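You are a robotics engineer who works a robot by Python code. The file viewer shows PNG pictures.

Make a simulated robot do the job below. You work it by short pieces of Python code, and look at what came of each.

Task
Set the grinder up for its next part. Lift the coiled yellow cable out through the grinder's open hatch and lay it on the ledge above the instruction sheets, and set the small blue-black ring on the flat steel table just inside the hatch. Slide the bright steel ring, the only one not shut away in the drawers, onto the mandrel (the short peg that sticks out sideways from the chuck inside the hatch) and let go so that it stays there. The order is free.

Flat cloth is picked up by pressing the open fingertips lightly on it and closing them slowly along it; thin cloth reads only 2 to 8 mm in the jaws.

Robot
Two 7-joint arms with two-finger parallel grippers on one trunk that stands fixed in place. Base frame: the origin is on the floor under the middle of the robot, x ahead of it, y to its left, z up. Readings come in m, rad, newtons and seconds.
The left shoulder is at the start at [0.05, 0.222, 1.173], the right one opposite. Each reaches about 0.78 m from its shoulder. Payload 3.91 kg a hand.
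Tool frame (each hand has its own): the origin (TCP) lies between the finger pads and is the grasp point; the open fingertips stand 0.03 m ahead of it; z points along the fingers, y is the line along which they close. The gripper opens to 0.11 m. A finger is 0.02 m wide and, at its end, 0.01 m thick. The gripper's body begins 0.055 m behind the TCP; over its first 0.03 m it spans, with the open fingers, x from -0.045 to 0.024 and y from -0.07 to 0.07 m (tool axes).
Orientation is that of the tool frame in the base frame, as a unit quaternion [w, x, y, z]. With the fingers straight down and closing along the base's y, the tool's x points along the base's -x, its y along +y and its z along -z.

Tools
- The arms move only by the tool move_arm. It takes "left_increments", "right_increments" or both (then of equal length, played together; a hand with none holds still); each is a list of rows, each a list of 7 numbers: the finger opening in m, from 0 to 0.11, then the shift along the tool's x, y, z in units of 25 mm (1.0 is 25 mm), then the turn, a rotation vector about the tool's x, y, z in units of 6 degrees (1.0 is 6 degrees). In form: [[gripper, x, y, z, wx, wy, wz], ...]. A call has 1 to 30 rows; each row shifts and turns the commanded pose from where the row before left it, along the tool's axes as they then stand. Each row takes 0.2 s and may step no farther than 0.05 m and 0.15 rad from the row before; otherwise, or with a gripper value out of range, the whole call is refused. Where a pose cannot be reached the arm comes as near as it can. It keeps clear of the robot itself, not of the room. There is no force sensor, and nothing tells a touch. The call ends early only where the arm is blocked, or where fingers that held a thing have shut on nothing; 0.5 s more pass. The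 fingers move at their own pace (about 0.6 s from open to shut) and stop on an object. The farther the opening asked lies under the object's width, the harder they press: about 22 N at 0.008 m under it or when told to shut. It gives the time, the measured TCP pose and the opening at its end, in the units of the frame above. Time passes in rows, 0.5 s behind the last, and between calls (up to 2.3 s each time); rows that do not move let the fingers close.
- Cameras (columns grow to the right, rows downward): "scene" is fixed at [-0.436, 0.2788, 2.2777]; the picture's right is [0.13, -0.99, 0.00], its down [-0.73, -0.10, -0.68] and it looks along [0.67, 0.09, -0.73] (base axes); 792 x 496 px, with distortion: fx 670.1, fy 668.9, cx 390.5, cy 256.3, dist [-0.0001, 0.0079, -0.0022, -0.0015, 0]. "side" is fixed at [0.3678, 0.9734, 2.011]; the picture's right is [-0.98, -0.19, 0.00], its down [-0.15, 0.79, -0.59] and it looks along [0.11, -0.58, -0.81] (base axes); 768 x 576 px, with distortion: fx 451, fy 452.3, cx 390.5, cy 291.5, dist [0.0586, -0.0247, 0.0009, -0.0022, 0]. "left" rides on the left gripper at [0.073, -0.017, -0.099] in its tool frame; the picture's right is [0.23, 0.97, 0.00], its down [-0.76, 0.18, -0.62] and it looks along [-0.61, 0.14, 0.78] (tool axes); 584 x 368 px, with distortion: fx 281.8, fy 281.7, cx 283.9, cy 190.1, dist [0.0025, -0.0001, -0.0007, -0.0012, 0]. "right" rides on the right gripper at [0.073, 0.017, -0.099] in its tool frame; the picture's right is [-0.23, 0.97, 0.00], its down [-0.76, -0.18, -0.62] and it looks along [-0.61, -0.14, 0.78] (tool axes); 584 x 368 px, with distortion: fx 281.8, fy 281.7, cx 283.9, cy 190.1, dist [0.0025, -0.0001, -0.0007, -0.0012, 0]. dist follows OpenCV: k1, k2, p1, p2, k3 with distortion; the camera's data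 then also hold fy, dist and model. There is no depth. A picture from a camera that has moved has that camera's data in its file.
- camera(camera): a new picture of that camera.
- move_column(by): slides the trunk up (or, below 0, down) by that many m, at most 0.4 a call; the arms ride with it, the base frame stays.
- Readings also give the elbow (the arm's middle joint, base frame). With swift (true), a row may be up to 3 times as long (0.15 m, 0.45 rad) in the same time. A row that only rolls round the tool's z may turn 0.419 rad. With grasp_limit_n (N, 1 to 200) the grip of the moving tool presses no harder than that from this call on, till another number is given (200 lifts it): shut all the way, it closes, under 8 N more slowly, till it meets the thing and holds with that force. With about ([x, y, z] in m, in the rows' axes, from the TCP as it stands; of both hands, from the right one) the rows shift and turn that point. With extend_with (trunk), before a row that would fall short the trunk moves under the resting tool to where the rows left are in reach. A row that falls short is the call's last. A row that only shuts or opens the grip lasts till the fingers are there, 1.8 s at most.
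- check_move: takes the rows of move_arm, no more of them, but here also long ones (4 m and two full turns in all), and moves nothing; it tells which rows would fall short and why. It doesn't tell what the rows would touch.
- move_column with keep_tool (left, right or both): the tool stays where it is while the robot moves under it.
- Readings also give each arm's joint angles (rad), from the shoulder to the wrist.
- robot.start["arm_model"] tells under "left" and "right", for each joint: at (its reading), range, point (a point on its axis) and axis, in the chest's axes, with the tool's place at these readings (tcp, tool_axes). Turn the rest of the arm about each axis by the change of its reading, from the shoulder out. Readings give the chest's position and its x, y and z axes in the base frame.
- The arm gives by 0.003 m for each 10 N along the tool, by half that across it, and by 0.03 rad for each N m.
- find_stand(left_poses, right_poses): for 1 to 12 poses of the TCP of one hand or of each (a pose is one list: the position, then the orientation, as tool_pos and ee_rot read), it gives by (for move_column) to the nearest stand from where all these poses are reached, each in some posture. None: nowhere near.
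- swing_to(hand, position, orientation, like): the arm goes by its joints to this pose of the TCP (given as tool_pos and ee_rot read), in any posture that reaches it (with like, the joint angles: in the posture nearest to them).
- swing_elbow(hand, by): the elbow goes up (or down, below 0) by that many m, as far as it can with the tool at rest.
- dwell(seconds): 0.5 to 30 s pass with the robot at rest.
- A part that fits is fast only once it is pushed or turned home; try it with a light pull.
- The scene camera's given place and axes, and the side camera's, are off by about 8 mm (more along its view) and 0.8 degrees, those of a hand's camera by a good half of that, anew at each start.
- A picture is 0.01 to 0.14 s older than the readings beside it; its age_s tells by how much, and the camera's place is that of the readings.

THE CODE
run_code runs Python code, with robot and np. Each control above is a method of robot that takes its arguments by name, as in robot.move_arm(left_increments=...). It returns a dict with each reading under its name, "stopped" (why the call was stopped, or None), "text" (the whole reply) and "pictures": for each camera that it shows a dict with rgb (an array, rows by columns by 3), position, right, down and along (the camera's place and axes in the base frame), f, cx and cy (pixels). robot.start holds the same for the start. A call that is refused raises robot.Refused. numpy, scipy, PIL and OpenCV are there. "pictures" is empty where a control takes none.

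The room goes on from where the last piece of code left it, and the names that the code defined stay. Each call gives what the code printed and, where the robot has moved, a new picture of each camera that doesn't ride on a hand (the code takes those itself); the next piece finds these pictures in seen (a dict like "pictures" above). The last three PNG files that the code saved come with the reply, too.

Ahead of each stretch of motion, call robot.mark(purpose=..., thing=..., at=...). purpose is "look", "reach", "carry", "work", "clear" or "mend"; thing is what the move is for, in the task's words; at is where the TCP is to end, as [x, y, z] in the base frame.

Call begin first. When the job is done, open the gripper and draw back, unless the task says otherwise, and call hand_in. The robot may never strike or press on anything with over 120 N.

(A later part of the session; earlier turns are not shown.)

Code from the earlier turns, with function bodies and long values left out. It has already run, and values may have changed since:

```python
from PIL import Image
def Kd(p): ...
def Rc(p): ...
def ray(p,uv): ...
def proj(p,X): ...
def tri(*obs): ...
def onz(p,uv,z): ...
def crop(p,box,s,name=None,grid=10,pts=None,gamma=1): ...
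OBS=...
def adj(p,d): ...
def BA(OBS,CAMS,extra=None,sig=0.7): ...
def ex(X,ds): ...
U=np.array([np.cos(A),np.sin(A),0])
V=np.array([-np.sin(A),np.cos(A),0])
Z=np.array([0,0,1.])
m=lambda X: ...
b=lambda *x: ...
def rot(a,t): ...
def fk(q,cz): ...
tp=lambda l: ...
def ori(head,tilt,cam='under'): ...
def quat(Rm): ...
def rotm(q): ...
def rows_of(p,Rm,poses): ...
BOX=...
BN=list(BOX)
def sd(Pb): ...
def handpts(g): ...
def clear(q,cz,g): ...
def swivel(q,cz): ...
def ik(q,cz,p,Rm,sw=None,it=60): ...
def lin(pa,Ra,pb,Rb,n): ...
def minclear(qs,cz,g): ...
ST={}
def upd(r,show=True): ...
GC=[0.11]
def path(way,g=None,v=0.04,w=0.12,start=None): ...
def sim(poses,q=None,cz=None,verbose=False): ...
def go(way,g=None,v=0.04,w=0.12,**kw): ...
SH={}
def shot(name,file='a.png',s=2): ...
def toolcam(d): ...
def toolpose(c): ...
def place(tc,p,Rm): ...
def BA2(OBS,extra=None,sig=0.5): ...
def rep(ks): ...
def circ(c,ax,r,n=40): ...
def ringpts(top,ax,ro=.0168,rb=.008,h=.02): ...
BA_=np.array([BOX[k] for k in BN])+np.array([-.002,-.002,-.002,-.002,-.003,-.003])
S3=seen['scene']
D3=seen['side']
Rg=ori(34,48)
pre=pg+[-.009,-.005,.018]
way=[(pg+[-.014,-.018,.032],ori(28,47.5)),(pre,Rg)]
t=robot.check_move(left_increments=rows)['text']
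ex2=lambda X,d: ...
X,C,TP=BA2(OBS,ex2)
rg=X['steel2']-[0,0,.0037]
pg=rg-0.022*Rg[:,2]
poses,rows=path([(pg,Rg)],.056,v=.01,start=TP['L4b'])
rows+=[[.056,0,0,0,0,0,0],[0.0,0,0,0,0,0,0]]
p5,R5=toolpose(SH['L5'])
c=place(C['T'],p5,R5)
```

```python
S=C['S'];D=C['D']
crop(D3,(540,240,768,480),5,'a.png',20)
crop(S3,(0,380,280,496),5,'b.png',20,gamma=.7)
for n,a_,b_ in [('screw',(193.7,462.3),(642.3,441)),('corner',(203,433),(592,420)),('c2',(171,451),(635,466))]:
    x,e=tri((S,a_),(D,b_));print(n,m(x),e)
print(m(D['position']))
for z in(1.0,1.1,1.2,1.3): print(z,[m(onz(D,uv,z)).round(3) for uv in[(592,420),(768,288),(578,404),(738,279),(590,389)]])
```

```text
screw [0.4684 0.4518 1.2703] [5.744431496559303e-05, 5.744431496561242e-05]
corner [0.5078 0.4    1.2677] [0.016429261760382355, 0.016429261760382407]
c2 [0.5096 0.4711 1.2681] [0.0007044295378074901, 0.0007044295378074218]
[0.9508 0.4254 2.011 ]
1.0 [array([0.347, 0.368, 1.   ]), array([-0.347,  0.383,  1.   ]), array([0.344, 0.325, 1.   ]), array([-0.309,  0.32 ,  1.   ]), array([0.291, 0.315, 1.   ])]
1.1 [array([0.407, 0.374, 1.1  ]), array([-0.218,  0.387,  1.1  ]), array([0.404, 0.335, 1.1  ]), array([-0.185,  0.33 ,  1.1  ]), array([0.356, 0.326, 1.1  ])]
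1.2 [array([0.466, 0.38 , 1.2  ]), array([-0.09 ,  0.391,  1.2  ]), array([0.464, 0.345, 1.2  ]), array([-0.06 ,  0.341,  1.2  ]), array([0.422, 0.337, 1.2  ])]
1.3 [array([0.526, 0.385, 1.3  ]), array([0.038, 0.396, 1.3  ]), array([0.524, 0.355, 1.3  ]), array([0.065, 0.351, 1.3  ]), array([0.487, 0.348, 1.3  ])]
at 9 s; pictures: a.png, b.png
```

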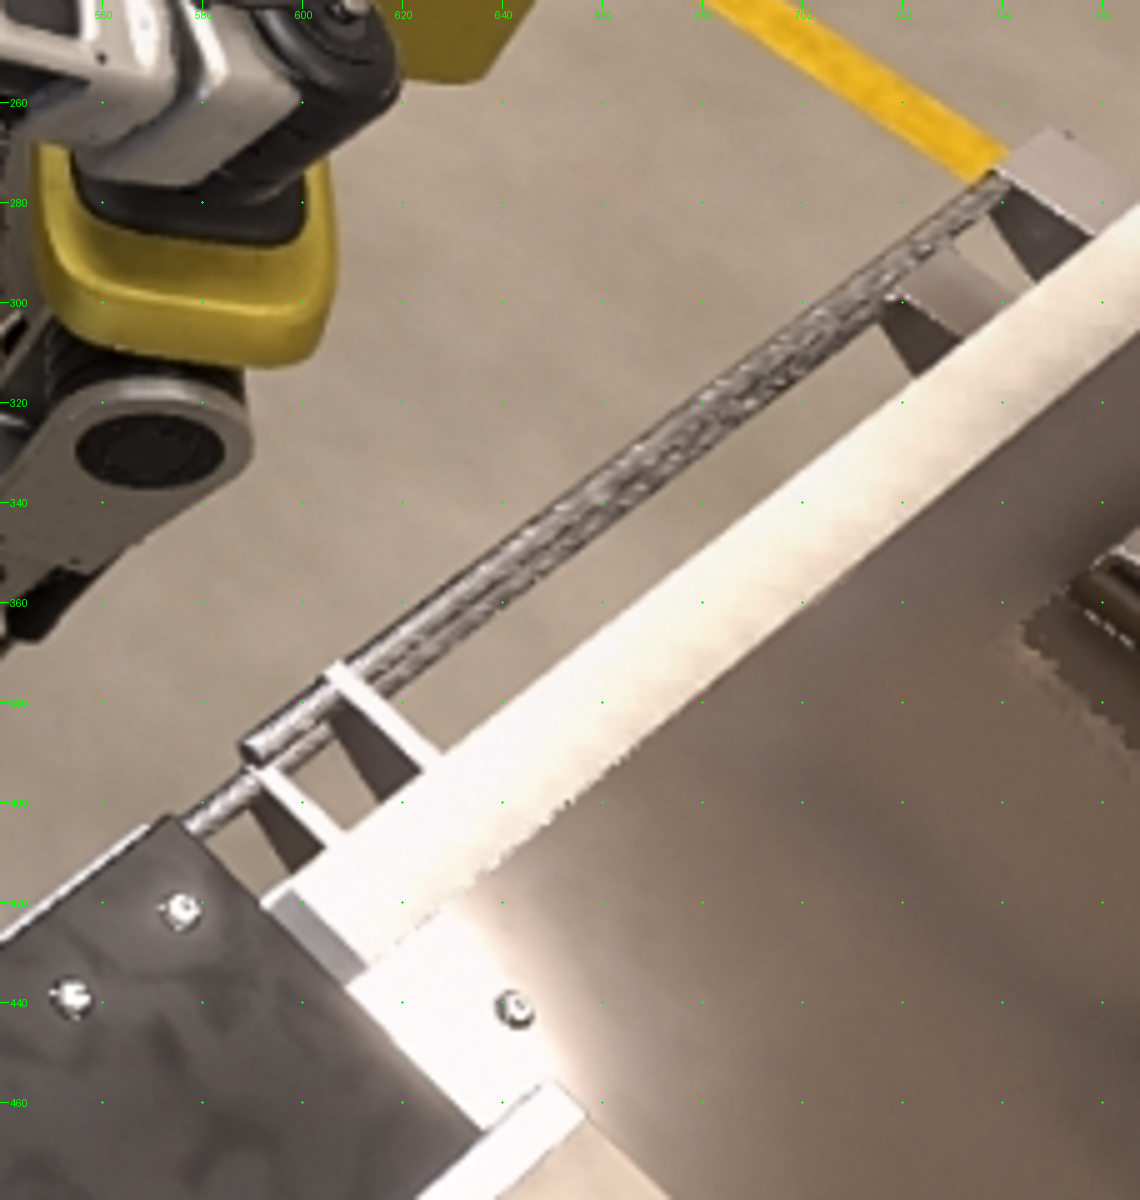

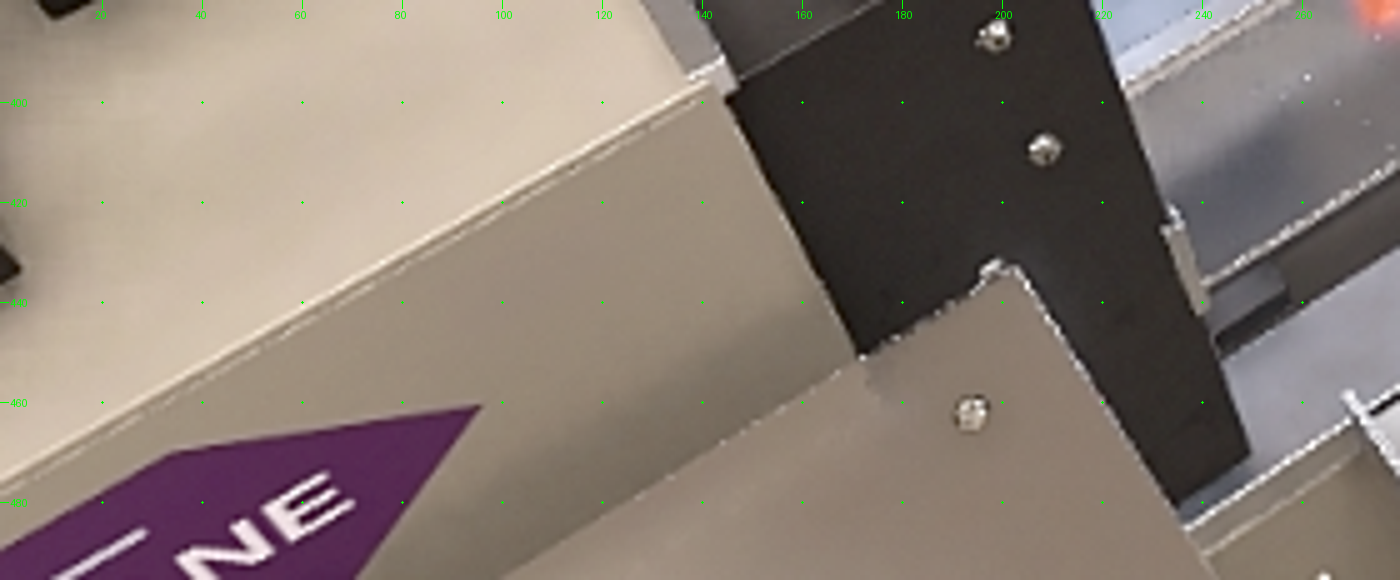

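```python
for z in (1.25,1.22,1.2,1.17,1.15,1.12): print(z,[m(onz(D,uv,z)).round(3) for uv in[(605,372),(738,272),(628,391),(590,392),(717,298)]])
BOX.pop('door',None)
BOX.update(cab=[-.15,.515,.382,1.0,0,1.273],handles=[-.08,.47,.332,.39,1.05,1.255],slope=[.51,.7,.46,1.2,0,1.37])
BN=list(BOX);BA_=np.array([BOX[k] for k in BN])+np.array([-.002,-.002,-.002,-.002,-.003,-.003])
aT=np.array([.745,0,.667]);aT/=np.linalg.norm(aT);topT=np.array([-.0028,0,.020])
def Rins(phi,aT=aT,ax=V):
    f=np.radians(phi);w=U*np.cos(f)-Z*np.sin(f);w-=ax*(w@ax);w/=np.linalg.norm(w);z=aT[2]*ax+aT[0]*w;x=aT[0]*ax-aT[2]*w
    return np.array([x,np.cross(z,x),z]).T
mt=X['mtip'];print(m(mt))
for phi in(45,55):
  Ri=Rins(phi);lead=topT+.019*aT
  tcp=lambda x,Ri=Ri:x-Ri@lead
  W1=[(ST['p']+[-.025,-.02,.045],ST['R']),(b(.66,-.21,1.43),ori(42,45))]
  W2=[(b(.67,-.05,1.49),ori(55,45)),(b(.69,.12,1.47),ori(70,47)),(b(.72,.19,1.33),lin(ST['p'],ori(70,47),ST['p'],Ri,2)[0][1]),(tcp(mt+b(-.05,-.055,.11)),Ri)]
  W3=[(tcp(mt+b(0,-.025,0)),Ri),(tcp(mt+b(0,.04,0)),Ri)]
  for sw in(None,30):
    print('phi',phi,'sw',sw)
    q=sim(path(W1,.034)[0])
    if sw: q,e=ik(q,ST['cz'],*W1[-1],sw)
    q=sim(path(W2,.034,start=W1[-1])[0],q,verbose=(phi==55 and not sw))
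    q=sim(path(W3,.034,v=.02,start=W2[-1])[0],q)
```

```text
1.25 [array([0.405, 0.335, 1.25 ]), array([-0.015,  0.335,  1.25 ]), array([0.401, 0.382, 1.25 ]), array([0.459, 0.346, 1.25 ]), array([0.083, 0.35 , 1.25 ])]
1.22 [array([0.384, 0.331, 1.22 ]), array([-0.054,  0.331,  1.22 ]), array([0.379, 0.381, 1.22 ]), array([0.439, 0.343, 1.22 ]), array([0.049, 0.347, 1.22 ])]
1.2 [array([0.369, 0.329, 1.2  ]), array([-0.079,  0.329,  1.2  ]), array([0.365, 0.379, 1.2  ]), array([0.426, 0.341, 1.2  ]), array([0.026, 0.345, 1.2  ])]
1.17 [array([0.348, 0.326, 1.17 ]), array([-0.117,  0.325,  1.17 ]), array([0.343, 0.378, 1.17 ]), array([0.407, 0.338, 1.17 ]), array([-0.008,  0.342,  1.17 ])]
1.15 [array([0.333, 0.323, 1.15 ]), array([-0.142,  0.323,  1.15 ]), array([0.329, 0.377, 1.15 ]), array([0.394, 0.336, 1.15 ]), array([-0.03,  0.34,  1.15])]
1.12 [array([0.312, 0.32 , 1.12 ]), array([-0.181,  0.319,  1.12 ]), array([0.307, 0.375, 1.12 ]), array([0.375, 0.333, 1.12 ]), array([-0.065,  0.337,  1.12 ])]
[0.8291 0.2925 1.0498]
phi 45 sw None
n 5 err 0.0 q [ 2.15  0.33 -1.47  0.64  1.   -1.72  0.84] sw -6 {'fing': (0.025, 'ledge'), 'body': (0.026, 'red'), 'cam': (0.045, 'ledge'), 'wr': (0.087, 'red'), 'fore': (0.02, 'wall'), 'elbow': (0.059, 'wall')}
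n 34 err 0.0003 q [ 2.13  1.34 -2.15  1.37  0.68 -1.66 -0.52] sw 6 {'fing': (0.066, 'wall'), 'body': (0.049, 'nozzle'), 'cam': (0.097, 'wall'), 'wr': (0.079, 'wall'), 'fore': (0.024, 'handles'), 'elbow': (0.001, 'handles')}
n 12 err 0.0 q [ 1.82  1.33 -2.24  0.99  0.77 -1.17 -0.45] sw 23 {'fing': (0.003, 'chuck'), 'body': (0.011, 'nozzle'), 'cam': (0.043, 'hood'), 'wr': (0.073, 'nozzle'), 'fore': (0.022, 'handles'), 'elbow': (0.009, 'handles')}
phi 45 sw 30
n 5 err 0.0 q [ 2.15  0.33 -1.47  0.64  1.   -1.72  0.84] sw -6 {'fing': (0.025, 'ledge'), 'body': (0.026, 'red'), 'cam': (0.045, 'ledge'), 'wr': (0.087, 'red'), 'fore': (0.02, 'wall'), 'elbow': (0.059, 'wall')}
n 34 err 0.0 q [ 2.42  1.27 -2.57  1.37  0.82 -1.58 -0.44] sw 16 {'fing': (0.066, 'wall'), 'body': (0.049, 'nozzle'), 'cam': (0.097, 'wall'), 'wr': (0.079, 'wall'), 'fore': (0.045, 'handles'), 'elbow': (0.021, 'handles')}
n 12 err 0.0 q [ 2.01  1.27 -2.57  0.99  0.89 -1.11 -0.39] sw 33 {'fing': (0.003, 'chuck'), 'body': (0.011, 'nozzle'), 'cam': (0.043, 'hood'), 'wr': (0.073, 'nozzle'), 'fore': (0.033, 'handles'), 'elbow': (0.019, 'handles')}
phi 55 sw None
n 5 err 0.0 q [ 2.15  0.33 -1.47  0.64  1.   -1.72  0.84] sw -6 {'fing': (0.025, 'ledge'), 'body': (0.026, 'red'), 'cam': (0.045, 'ledge'), 'wr': (0.087, 'red'), 'fore': (0.02, 'wall'), 'elbow': (0.059, 'wall')}
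[ 0.661 -0.192  1.441] [ 2.18  0.36 -1.47  0.66  0.99 -1.75  0.83] -7 0.0 ((0.073, 'wall'), 'fore')
[ 0.662 -0.173  1.452] [ 2.2   0.38 -1.47  0.67  0.99 -1.78  0.83] -8 0.0 ((0.077, 'wall'), 'fore')
[ 0.663 -0.153  1.462] [ 2.23  0.41 -1.48  0.69  0.98 -1.81  0.82] -8 0.0 ((0.073, 'wall'), 'fing')
[ 0.664 -0.133  1.472] [ 2.26  0.44 -1.48  0.7   0.97 -1.83  0.81] -9 0.0 ((0.067, 'wall'), 'fing')
[ 0.665 -0.112  1.48 ] [ 2.28  0.47 -1.49  0.72  0.96 -1.86  0.8 ] -10 0.0 ((0.066, 'wall'), 'fing')
[ 0.667 -0.089  1.486] [ 2.31  0.51 -1.5   0.74  0.95 -1.89  0.8 ] -12 0.0 ((0.07, 'wall'), 'fing')
[ 0.669 -0.065  1.489] [ 2.33  0.56 -1.51  0.78  0.94 -1.91  0.8 ] -13 0.0 ((0.074, 'wall'), 'fing')
[ 0.671 -0.039  1.49 ] [ 2.35  0.62 -1.51  0.83  0.93 -1.94  0.81] -15 0.0 ((0.075, 'wall'), 'fing')
[ 0.674 -0.007  1.489] [ 2.37  0.69 -1.53  0.9   0.91 -1.97  0.82] -17 0.0 ((0.074, 'wall'), 'fing')
[0.677 0.029 1.486] [ 2.39  0.77 -1.54  0.96  0.88 -2.    0.82] -19 0.0 ((0.084, 'wall'), 'fing')
[0.681 0.065 1.482] [ 2.43  0.85 -1.58  1.02  0.86 -2.01  0.82] -21 0.0002 ((0.098, 'wall'), 'cam')
[0.686 0.096 1.476] [ 2.46  0.92 -1.62  1.05  0.84 -2.01  0.82] -23 0.0003 ((0.103, 'wall'), 'cam')
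[0.69  0.118 1.471] [ 2.48  0.96 -1.63  1.08  0.82 -2.01  0.81] -24 0.0 ((0.108, 'wall'), 'cam')
[0.693 0.131 1.463] [ 2.48  1.   -1.64  1.1   0.81 -2.    0.78] -25 0.0 ((0.111, 'wall'), 'cam')
[0.696 0.143 1.453] [ 2.48  1.03 -1.66  1.12  0.81 -2.    0.72] -25 0.0 ((0.102, 'handles'), 'elbow')
[0.7   0.153 1.439] [ 2.48  1.07 -1.68  1.14  0.81 -2.    0.64] -25 0.0 ((0.09, 'handles'), 'elbow')
[0.703 0.162 1.423] [ 2.47  1.11 -1.7   1.17  0.82 -2.    0.53] -25 0.0 ((0.079, 'handles'), 'elbow')
[0.706 0.17  1.405] [ 2.46  1.14 -1.73  1.19  0.83 -2.    0.42] -24 0.0 ((0.069, 'handles'), 'elbow')
[0.709 0.176 1.387] [ 2.45  1.18 -1.76  1.21  0.84 -2.    0.29] -23 0.0 ((0.059, 'handles'), 'elbow')
[0.712 0.182 1.368] [ 2.44  1.2  -1.79  1.23  0.84 -1.99  0.17] -21 0.0 ((0.05, 'handles'), 'elbow')
[0.715 0.186 1.35 ] [ 2.42  1.23 -1.82  1.25  0.85 -1.98  0.07] -19 0.0 ((0.043, 'handles'), 'elbow')
[0.719 0.189 1.333] [ 2.4   1.25 -1.85  1.26  0.85 -1.97 -0.03] -17 0.0 ((0.036, 'handles'), 'elbow')
[0.723 0.192 1.318] [ 2.39  1.26 -1.87  1.27  0.85 -1.96 -0.1 ] -16 0.0 ((0.031, 'handles'), 'elbow')
[0.727 0.195 1.303] [ 2.36  1.28 -1.9   1.28  0.84 -1.94 -0.17] -14 0.0 ((0.027, 'handles'), 'elbow')
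[0.731 0.197 1.289] [ 2.34  1.29 -1.92  1.28  0.84 -1.92 -0.24] -12 0.0 ((0.024, 'handles'), 'elbow')
[0.735 0.199 1.275] [ 2.32  1.29 -1.95  1.29  0.84 -1.9  -0.3 ] -10 0.0 ((0.021, 'handles'), 'elbow')
[0.74  0.201 1.262] [ 2.3   1.3  -1.97  1.29  0.83 -1.88 -0.36] -8 0.0 ((0.019, 'handles'), 'elbow')
[0.744 0.203 1.249] [ 2.28  1.3  -1.99  1.29  0.83 -1.85 -0.42] -6 0.0 ((0.018, 'handles'), 'elbow')
[0.748 0.204 1.237] [ 2.25  1.3  -2.01  1.28  0.83 -1.83 -0.46] -5 0.0 ((0.017, 'handles'), 'elbow')
[0.751 0.205 1.225] [ 2.23  1.3  -2.04  1.28  0.82 -1.81 -0.51] -3 0.0 ((0.017, 'handles'), 'elbow')
[0.755 0.206 1.214] [ 2.21  1.3  -2.06  1.27  0.82 -1.78 -0.55] -1 0.0 ((0.018, 'handles'), 'elbow')
[0.759 0.206 1.204] [ 2.18  1.3  -2.07  1.26  0.82 -1.76 -0.59] 1 0.0 ((0.019, 'handles'), 'elbow')
[0.762 0.207 1.194] [ 2.16  1.29 -2.09  1.25  0.82 -1.73 -0.63] 3 0.0 ((0.02, 'handles'), 'elbow')
[0.766 0.207 1.184] [ 2.14  1.28 -2.11  1.24  0.82 -1.71 -0.66] 5 0.0 ((0.022, 'handles'), 'elbow')
[0.77  0.207 1.174] [ 2.11  1.27 -2.13  1.23  0.81 -1.69 -0.69] 7 0.0 ((0.024, 'handles'), 'elbow')
n 35 err 0.0003 q [ 2.11  1.27 -2.13  1.23  0.81 -1.69 -0.69] sw 7 {'fing': (0.066, 'wall'), 'body': (0.037, 'nozzle'), 'cam': (0.097, 'wall'), 'wr': (0.079, 'wall'), 'fore': (0.04, 'handles'), 'elbow': (0.017, 'handles')}
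n 12 err 0.0 q [ 1.77  1.25 -2.18  0.82  0.95 -1.2  -0.71] sw 24 {'fing': (0.003, 'chuck'), 'body': (0.005, 'nozzle'), 'cam': (0.043, 'hood'), 'wr': (0.056, 'nozzle'), 'fore': (0.043, 'handles'), 'elbow': (0.028, 'handles')}
phi 55 sw 30
n 5 err 0.0 q [ 2.15  0.33 -1.47  0.64  1.   -1.72  0.84] sw -6 {'fing': (0.025, 'ledge'), 'body': (0.026, 'red'), 'cam': (0.045, 'ledge'), 'wr': (0.087, 'red'), 'fore': (0.02, 'wall'), 'elbow': (0.059, 'wall')}
n 35 err 0.0 q [ 2.38  1.18 -2.57  1.23  1.   -1.58 -0.61] sw 19 {'fing': (0.066, 'wall'), 'body': (0.037, 'nozzle'), 'cam': (0.097, 'wall'), 'wr': (0.079, 'wall'), 'fore': (0.067, 'handles'), 'elbow': (0.042, 'handles')}
n 12 err 0.0 q [ 1.94  1.19 -2.55  0.82  1.13 -1.12 -0.66] sw 36 {'fing': (0.003, 'chuck'), 'body': (0.005, 'nozzle'), 'cam': (0.043, 'hood'), 'wr': (0.056, 'nozzle'), 'fore': (0.057, 'handles'), 'elbow': (0.043, 'handles')}
at 9 s; pictures: none, as the robot has not moved
```

```python
Ri=Rins(53);tcp=lambda x,Ri=Ri:x-Ri@lead
W=[(ST['p']+[-.022,-.018,.042],ST['R']),(b(.672,-.21,1.42),ori(42,47)),(b(.69,-.05,1.475),ori(55,50)),(b(.715,.11,1.455),ori(72,49)),
   (b(.75,.195,1.34),lin(ST['p'],ori(72,49),ST['p'],Ri,5)[2][1]),(tcp(b(.79,.24,1.23)),Ri)]
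poses,rows=path(W,0.0,v=.042,w=.13);sim([(a,b_,.034) for a,b_,_ in poses],verbose=True)
print(robot.check_move(left_increments=rows[:30])['text'])
```

```text
[ 0.723 -0.268  1.324] [ 1.93  0.3  -1.48  0.54  0.97 -1.37  0.79] -6 0.0 ((0.019, 'wall'), 'fore')
[ 0.712 -0.267  1.341] [ 1.96  0.31 -1.48  0.57  0.97 -1.42  0.8 ] -6 0.0 ((0.023, 'wall'), 'fore')
[ 0.702 -0.264  1.357] [ 1.99  0.3  -1.47  0.59  0.98 -1.46  0.8 ] -6 0.0 ((0.03, 'wall'), 'fore')
[ 0.691 -0.255  1.375] [ 2.02  0.31 -1.47  0.62  0.98 -1.51  0.82] -6 0.0 ((0.037, 'wall'), 'fore')
[ 0.681 -0.241  1.393] [ 2.06  0.33 -1.47  0.65  0.98 -1.58  0.84] -6 0.0 ((0.045, 'wall'), 'fore')
[ 0.674 -0.224  1.41 ] [ 2.1   0.35 -1.47  0.68  0.98 -1.65  0.86] -6 0.0 ((0.054, 'wall'), 'fore')
[ 0.672 -0.206  1.423] [ 2.13  0.37 -1.48  0.7   0.97 -1.69  0.86] -6 0.0 ((0.059, 'wall'), 'fore')
[ 0.673 -0.185  1.435] [ 2.16  0.4  -1.48  0.72  0.97 -1.73  0.87] -7 0.0 ((0.062, 'wall'), 'fore')
[ 0.675 -0.161  1.447] [ 2.19  0.44 -1.49  0.76  0.96 -1.76  0.86] -7 0.0 ((0.067, 'wall'), 'fore')
[ 0.679 -0.133  1.458] [ 2.22  0.5  -1.5   0.8   0.94 -1.79  0.86] -8 0.0 ((0.056, 'wall'), 'fing')
[ 0.683 -0.103  1.468] [ 2.25  0.56 -1.51  0.85  0.92 -1.81  0.85] -10 0.0 ((0.054, 'wall'), 'fing')
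[ 0.687 -0.071  1.474] [ 2.28  0.62 -1.52  0.89  0.91 -1.84  0.85] -12 0.0 ((0.06, 'wall'), 'fing')
[ 0.691 -0.039  1.475] [ 2.3   0.69 -1.53  0.94  0.89 -1.87  0.85] -13 0.0 ((0.061, 'wall'), 'fing')
[ 0.697 -0.001  1.473] [ 2.33  0.76 -1.55  0.98  0.86 -1.9   0.86] -16 0.0 ((0.061, 'wall'), 'fing')
[0.702 0.04  1.469] [ 2.35  0.83 -1.57  1.01  0.82 -1.93  0.86] -18 0.0 ((0.071, 'wall'), 'cam')
[0.708 0.077 1.463] [ 2.37  0.89 -1.59  1.03  0.79 -1.94  0.86] -20 0.0 ((0.075, 'wall'), 'cam')
[0.714 0.105 1.457] [ 2.39  0.94 -1.6   1.03  0.76 -1.94  0.85] -22 0.0 ((0.083, 'wall'), 'cam')
[0.718 0.12  1.45 ] [ 2.39  0.98 -1.61  1.04  0.76 -1.93  0.82] -23 0.0 ((0.088, 'wall'), 'cam')
[0.722 0.133 1.442] [ 2.39  1.01 -1.62  1.05  0.76 -1.93  0.76] -24 0.0 ((0.096, 'wall'), 'cam')
[0.725 0.144 1.433] [ 2.4   1.03 -1.64  1.05  0.76 -1.92  0.67] -24 0.0 ((0.101, 'handles'), 'elbow')
[0.729 0.154 1.423] [ 2.4   1.06 -1.66  1.05  0.77 -1.92  0.56] -24 0.0 ((0.094, 'handles'), 'elbow')
[0.732 0.163 1.411] [ 2.4   1.08 -1.68  1.05  0.78 -1.91  0.43] -23 0.0 ((0.088, 'handles'), 'elbow')
[0.735 0.171 1.4  ] [ 2.39  1.09 -1.71  1.05  0.79 -1.91  0.3 ] -22 0.0 ((0.083, 'handles'), 'elbow')
[0.738 0.178 1.388] [ 2.39  1.11 -1.73  1.05  0.79 -1.91  0.17] -21 0.0 ((0.078, 'handles'), 'elbow')
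[0.74  0.183 1.376] [ 2.38  1.12 -1.76  1.05  0.79 -1.91  0.04] -20 0.0 ((0.074, 'handles'), 'elbow')
[0.743 0.188 1.364] [ 2.37  1.13 -1.79  1.06  0.79 -1.9  -0.07] -18 0.0 ((0.07, 'handles'), 'elbow')
[0.746 0.191 1.353] [ 2.36  1.14 -1.82  1.06  0.79 -1.89 -0.18] -16 0.0 ((0.067, 'handles'), 'elbow')
[0.749 0.194 1.342] [ 2.34  1.15 -1.85  1.07  0.79 -1.88 -0.26] -14 0.0 ((0.063, 'handles'), 'elbow')
[0.752 0.197 1.332] [ 2.33  1.16 -1.87  1.07  0.79 -1.87 -0.33] -13 0.0 ((0.06, 'handles'), 'elbow')
[0.755 0.199 1.322] [ 2.32  1.17 -1.89  1.08  0.78 -1.86 -0.4 ] -11 0.0 ((0.057, 'handles'), 'elbow')
[0.758 0.202 1.313] [ 2.3   1.18 -1.91  1.09  0.78 -1.85 -0.46] -10 0.0 ((0.055, 'handles'), 'elbow')
[0.761 0.204 1.303] [ 2.29  1.19 -1.93  1.09  0.78 -1.83 -0.52] -9 0.0 ((0.052, 'handles'), 'elbow')
[0.764 0.205 1.294] [ 2.28  1.19 -1.95  1.1   0.78 -1.82 -0.57] -7 0.0 ((0.05, 'handles'), 'elbow')
[0.767 0.207 1.285] [ 2.26  1.2  -1.96  1.1   0.77 -1.81 -0.63] -6 0.0 ((0.048, 'handles'), 'elbow')
[0.77  0.208 1.276] [ 2.25  1.2  -1.98  1.1   0.77 -1.79 -0.67] -5 0.0 ((0.045, 'nozzle'), 'body')
[0.772 0.209 1.268] [ 2.23  1.2  -2.    1.11  0.77 -1.78 -0.72] -3 0.0 ((0.037, 'nozzle'), 'body')
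[0.775 0.209 1.26 ] [ 2.22  1.21 -2.01  1.11  0.77 -1.76 -0.76] -2 0.0 ((0.033, 'nozzle'), 'body')
[0.777 0.21  1.252] [ 2.2   1.21 -2.03  1.11  0.76 -1.74 -0.8 ] 0 0.0 ((0.031, 'nozzle'), 'body')
[0.78  0.21  1.243] [ 2.19  1.21 -2.05  1.11  0.76 -1.73 -0.84] 1 0.0 ((0.029, 'nozzle'), 'body')
n 39 err 0.0 q [ 2.19  1.21 -2.05  1.11  0.76 -1.73 -0.84] sw 1 {'fing': (0.021, 'ledge'), 'body': (0.026, 'red'), 'cam': (0.041, 'ledge'), 'wr': (0.081, 'wall'), 'fore': (0.019, 'wall'), 'elbow': (0.043, 'handles')}
every row is in reach
at 9 s; pictures: scene, side
```

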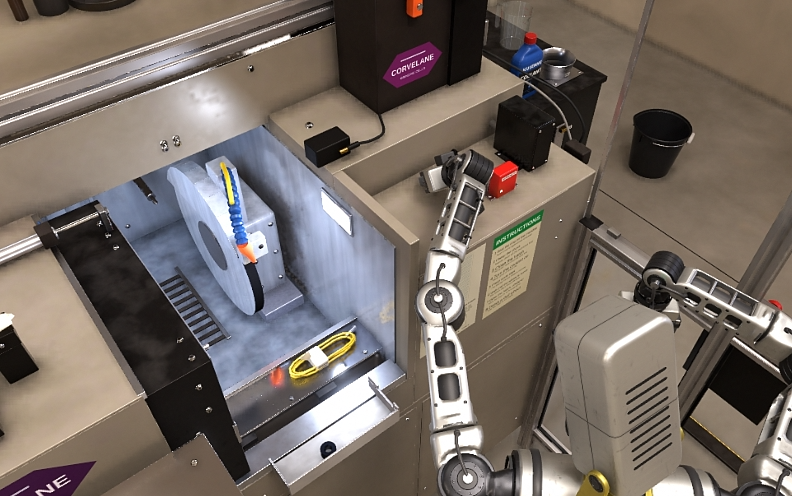

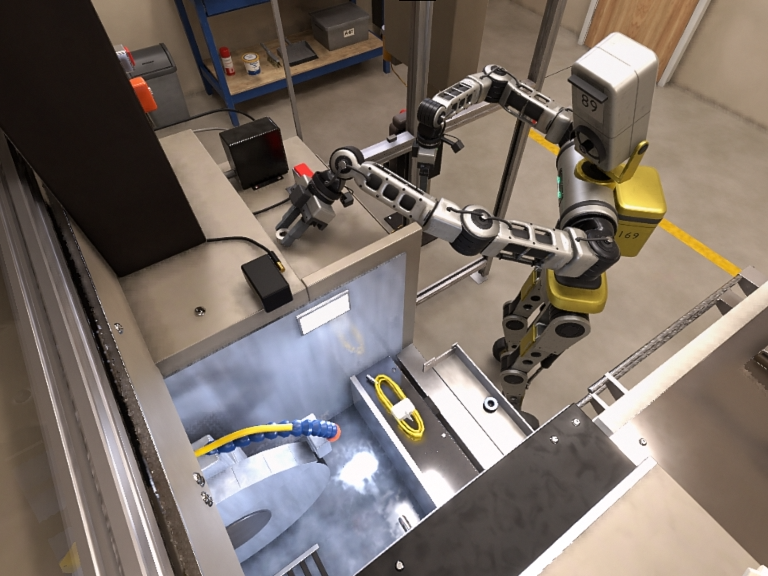

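```python
shot('L5b',None)
robot.mark(purpose='carry',thing='bright steel ring',at=tcp(mt+b(0,-.01,0)).tolist())
upd(robot.move_arm(left_increments=rows[:30]));print(poses[29][0])
def shot2(name,file='a.png'):
    robot.camera(camera='left');c=shot(name,file);q=place(C['T'],*toolpose(c));q['rgb']=c['rgb'];return q
c=shot2('L6');print(proj(c,mt))
```

```text
t 15.9 stop None p [0.3925 0.6754 1.3219] m [0.7551 0.2    1.3219] g 0.0334 q [ 2.36   1.169 -1.953  1.096  0.812 -1.857 -0.379] cz 1.2375 sw -10 
  {'fing': (0.092, 'nozzle'), 'body': (0.102, 'nozzle'), 'cam': (0.153, 'hood'), 'wr': (0.106, 'wall'), 'fore': (0.082, 'handles'), 'elbow': (0.058, 'handles')}
[0.3932 0.6752 1.3223]
[186.1643  25.4591]
at 16 s; pictures: scene, side, a.png
```

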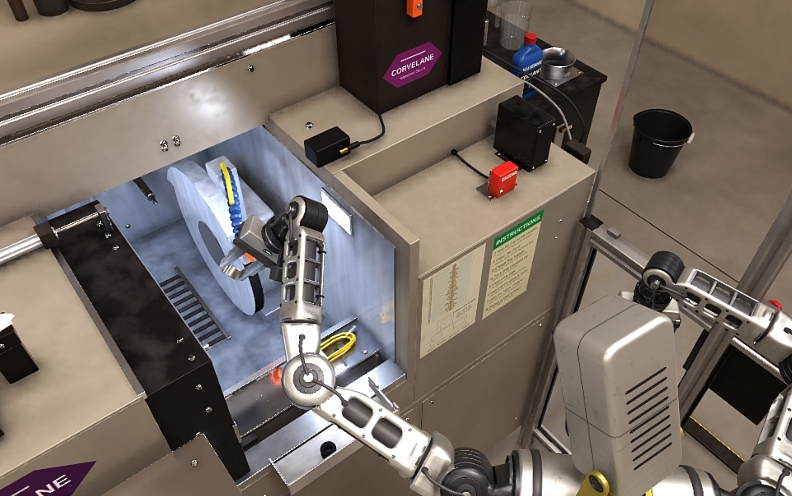

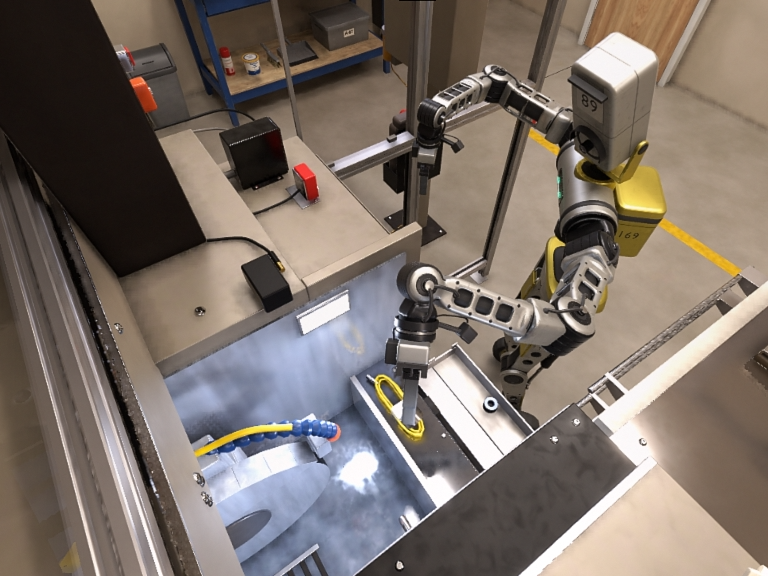

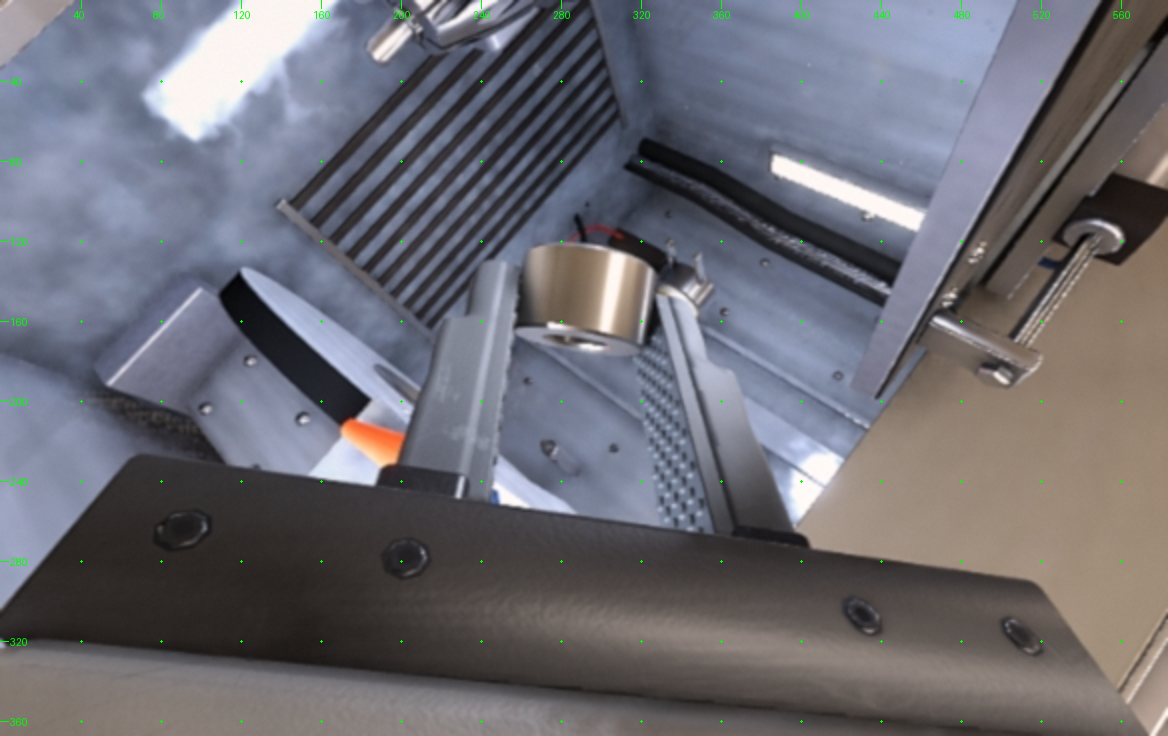

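```python
S6=seen['scene'];D6=seen['side']
W=[(tcp(b(.785,.245,1.2)),Ri)]
sim(path(W,.034)[0])
go(W,0.0)
c=shot2('L7');print(proj(c,mt))
crop(SH['L6'],(130,0,370,190),5,'b.png',10)
crop(SH['L7'],(190,10,430,200),5,'c.png',10)
```

```text
n 7 err 0.0 q [ 2.2   1.26 -2.12  1.19  0.78 -1.7  -0.76] sw 3 {'fing': (0.068, 'nozzle'), 'body': (0.034, 'nozzle'), 'cam': (0.131, 'hood'), 'wr': (0.086, 'wall'), 'fore': (0.05, 'handles'), 'elbow': (0.028, 'handles')}
t 17.8 stop None p [0.3976 0.6977 1.2122] m [0.7745 0.2122 1.2122] g 0.0334 q [ 2.159  1.264 -2.072  1.199  0.763 -1.717 -0.761] cz 1.2375 sw 2 
  {'fing': (0.068, 'nozzle'), 'body': (0.035, 'nozzle'), 'cam': (0.133, 'hood'), 'wr': (0.084, 'wall'), 'fore': (0.049, 'handles'), 'elbow': (0.027, 'handles')}
  err mm [ 1.5 -2.1 -1.2] deg [ 0.12 -0.02 -0.17]
[222.3054 111.3122]
at 18 s; pictures: scene, side, a.png, b.png, c.png
```

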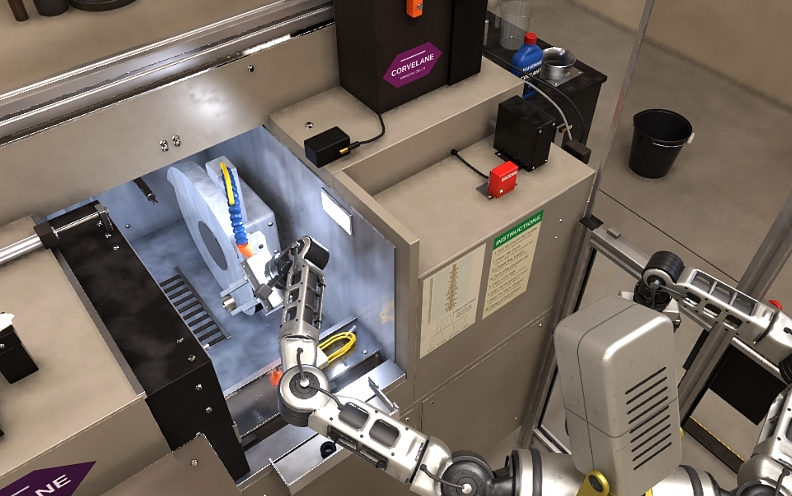

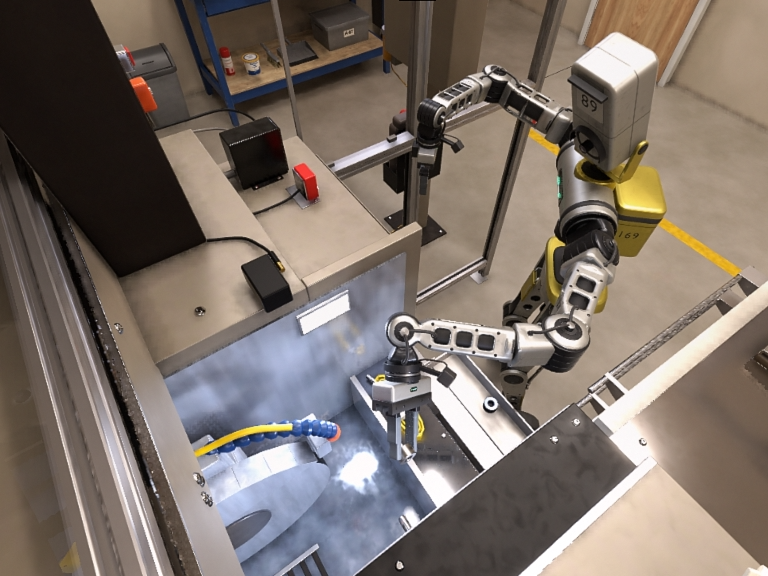

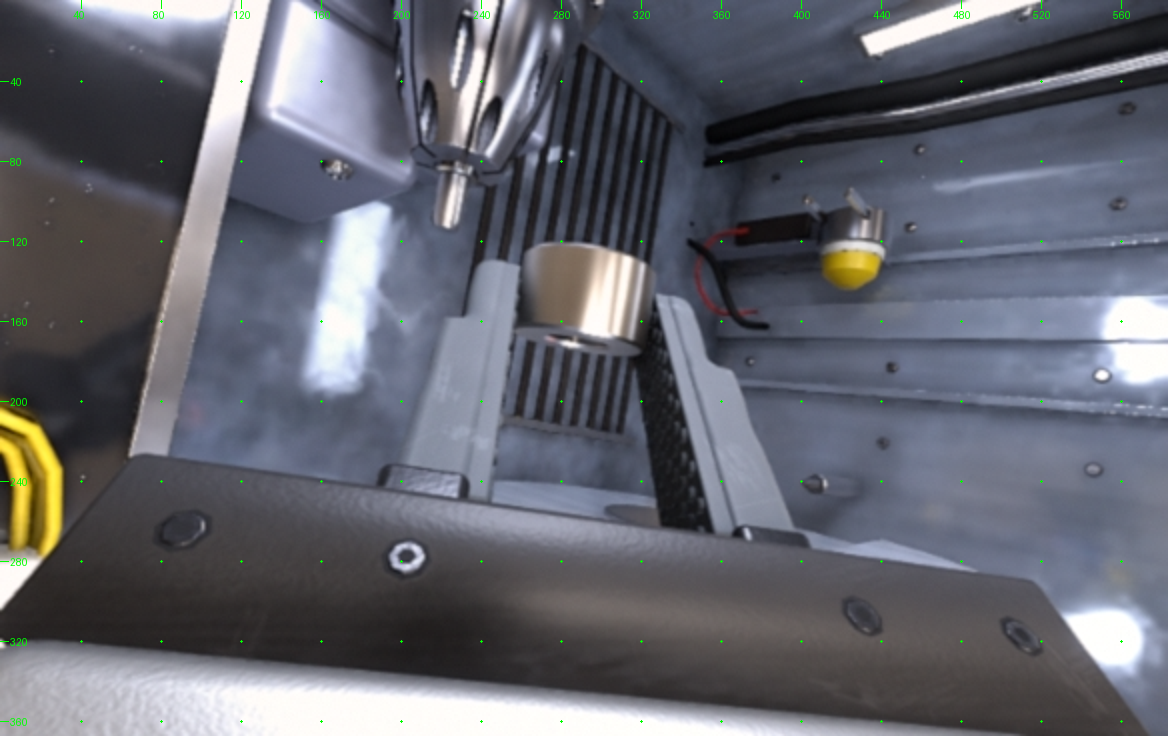

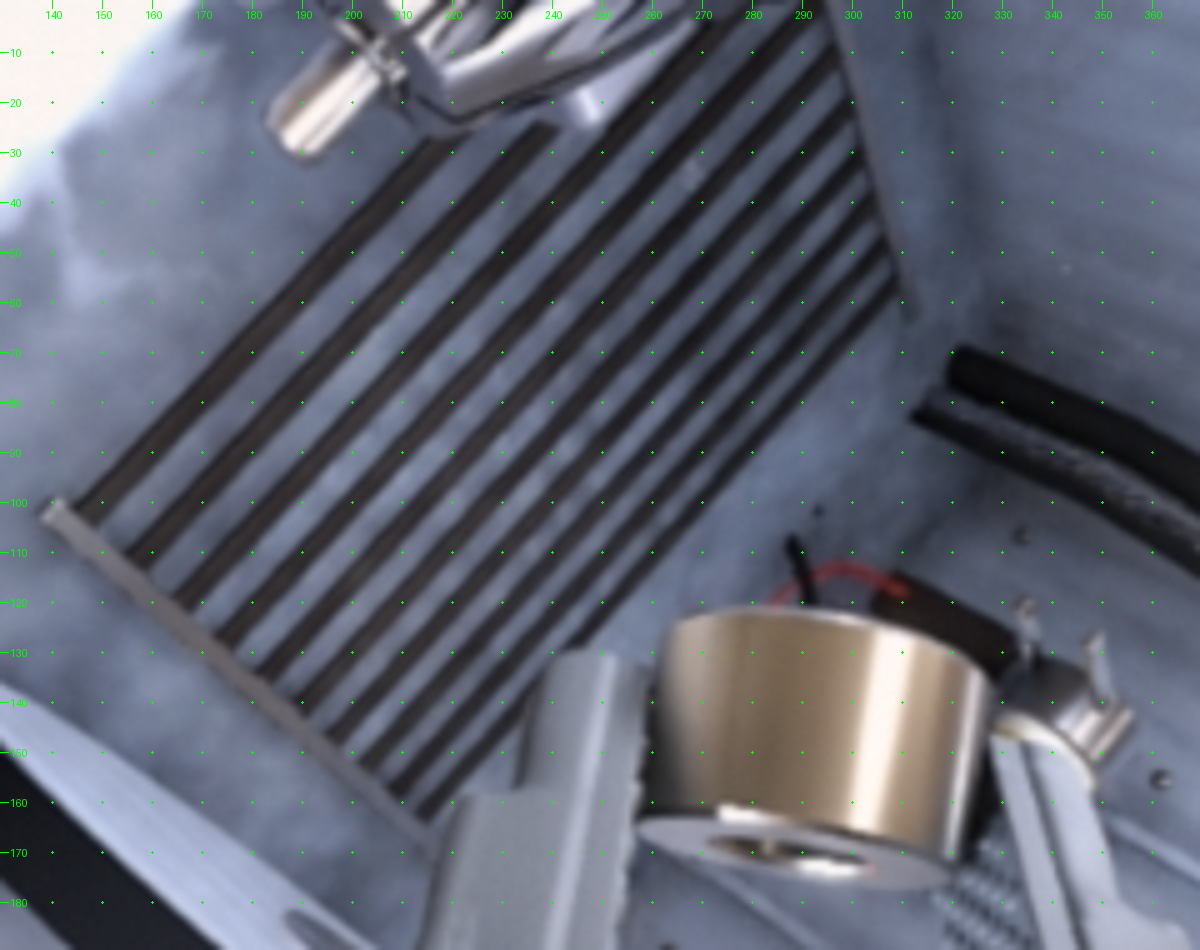

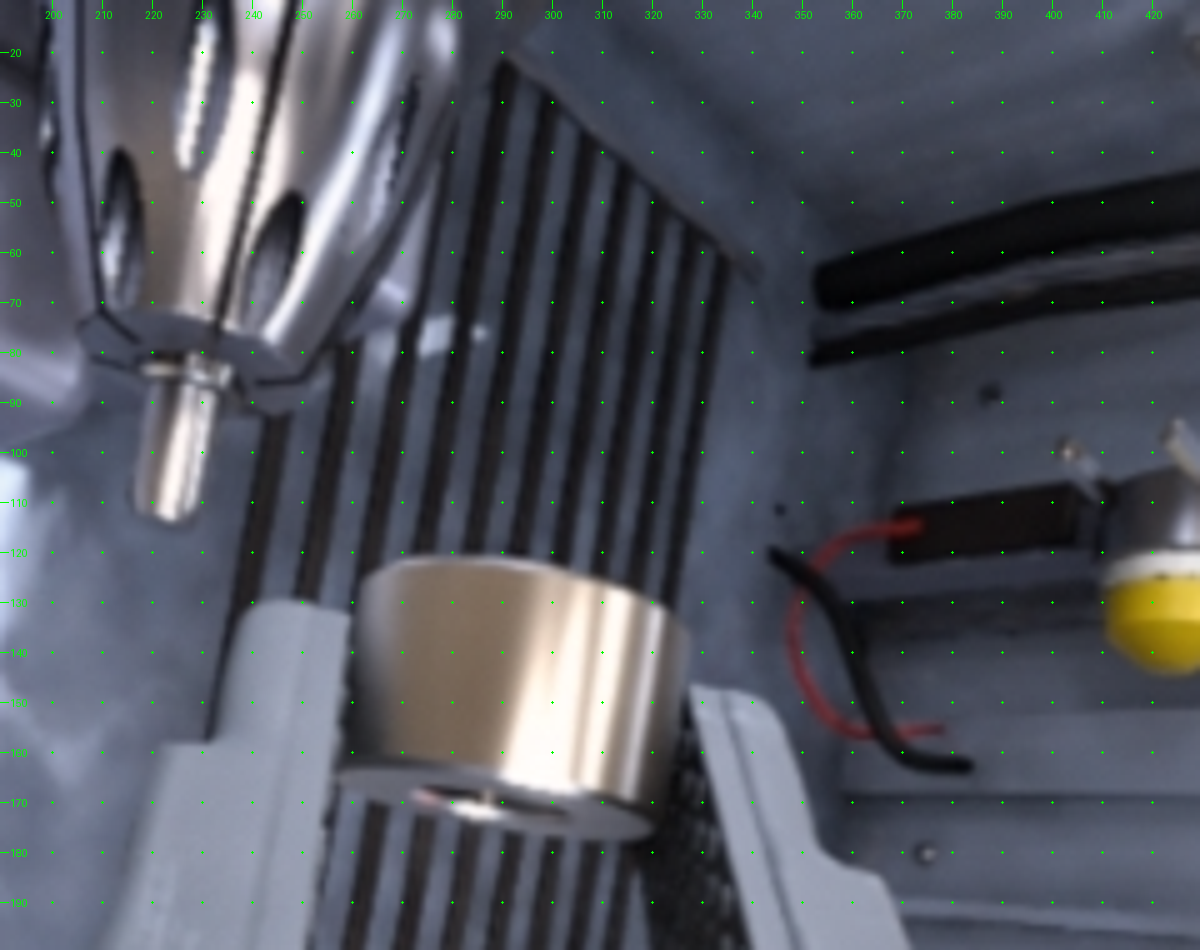

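```python
S7=seen['scene'];D7=seen['side']
W=[(tcp(b(.792,.25,1.07)),Ri)];W2=[(tcp(b(.830,.266,1.05)),Ri)]
q=sim(path(W,.034)[0]);q=sim(path(W2,.034,start=W[0])[0],q)
go(W,0.0,v=.035);c=shot2('L8')
S8=robot.camera(camera='scene')['pictures']['scene'];D8=robot.camera(camera='side')['pictures']['side']
go(W2,0.0,v=.02);c=shot2('L9','b.png')
```

```text
n 4 err 0.0 q [ 1.88  1.28 -2.16  1.19  0.83 -1.48 -0.51] sw 17 {'fing': (0.066, 'nozzle'), 'body': (0.028, 'nozzle'), 'cam': (0.126, 'hood'), 'wr': (0.085, 'wall'), 'fore': (0.039, 'handles'), 'elbow': (0.019, 'handles')}
n 2 err 0.0 q [ 1.75  1.15 -2.16  0.88  0.94 -1.29 -0.58] sw 24 {'fing': (0.056, 'nozzle'), 'body': (0.013, 'nozzle'), 'cam': (0.1, 'chuck'), 'wr': (0.059, 'nozzle'), 'fore': (0.058, 'handles'), 'elbow': (0.039, 'handles')}
t 19.3 stop None p [0.3959 0.7084 1.0826] m [0.7809 0.221  1.0826] g 0.0334 q [ 1.916  1.281 -2.194  1.208  0.831 -1.48  -0.497] cz 1.2351 sw 17 
  {'fing': (0.068, 'rail'), 'body': (0.032, 'nozzle'), 'cam': (0.126, 'hood'), 'wr': (0.091, 'wall'), 'fore': (0.041, 'handles'), 'elbow': (0.021, 'handles')}
  err mm [-1.6  0.1 -0.8] deg [-0.27 -0.21 -0.06]
t 20.4 stop None p [0.4136 0.7465 1.0655] m [0.8203 0.2354 1.0655] g 0.0334 q [ 1.761  1.154 -2.175  0.892  0.937 -1.299 -0.585] cz 1.2351 sw 24 
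  {'fing': (0.056, 'nozzle'), 'body': (0.014, 'nozzle'), 'cam': (0.101, 'chuck'), 'wr': (0.06, 'nozzle'), 'fore': (0.075, 'handles'), 'elbow': (0.058, 'handles')}
  err mm [0.5 0.  2.1] deg [-0.05  0.12  0.54]
at 20 s; pictures: scene, side, a.png, b.png
```

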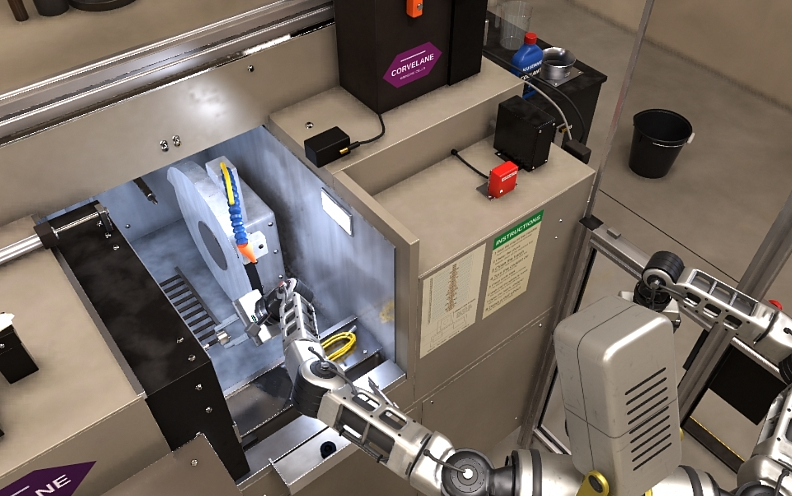

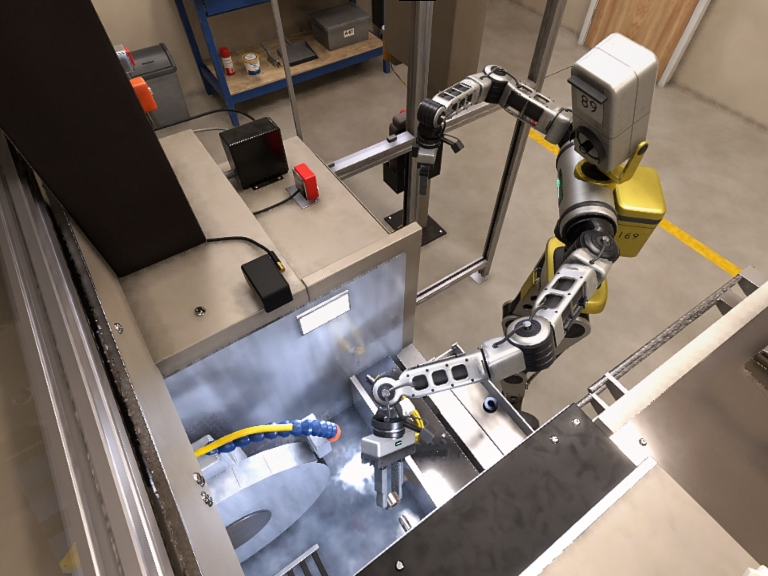

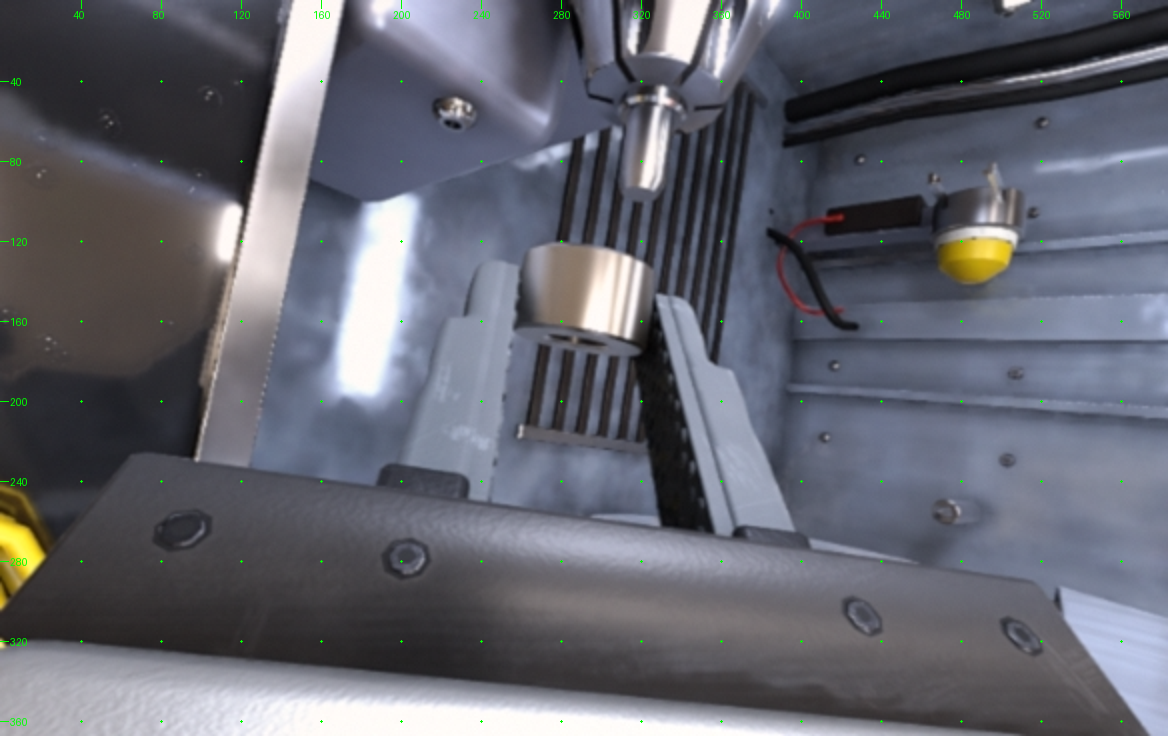

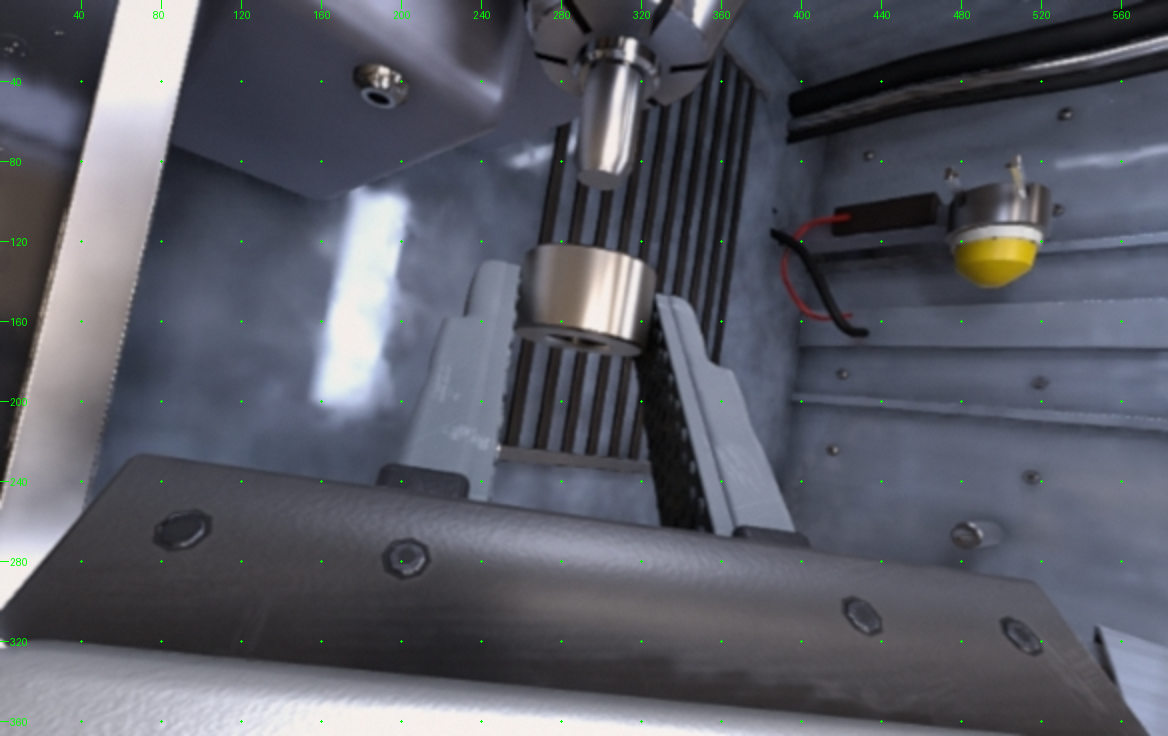

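```python
def avg(cam,n=6):
    ps=[robot.camera(camera=cam)['pictures'][cam] for _ in range(n)];return np.mean([p['rgb'] for p in ps],0).round().astype(np.uint8)
S9=avg('scene');D9=avg('side');SH['L9']['rgb']=avg('left',4)
im=Image.new('RGB',(1400,1400))
im.paste(crop(SH['L6'],(175,0,225,50),14,None,5),(0,0));im.paste(crop(SH['L7'],(202,68,252,118),14,None,5),(700,0))
im.paste(crop(SH['L8'],(290,35,360,105),10,None,5),(0,700));im.paste(crop(SH['L9'],(262,12,349,99),8,None,5),(700,700));im.save('a.png')
im=Image.new('RGB',(1400,800));im.paste(crop(S9,(195,315,245,365),14,None,5),(0,0));im.paste(crop(D9,(370,480,420,537),14,None,5),(700,0));im.save('b.png')
crop(SH['L9'],(245,110,340,190),14,'c.png',5,proj(C['T'],ringpts(topT,aT,.0173,.0085,.019)))
```

```text
at 20 s; pictures: a.png, b.png, c.png
```

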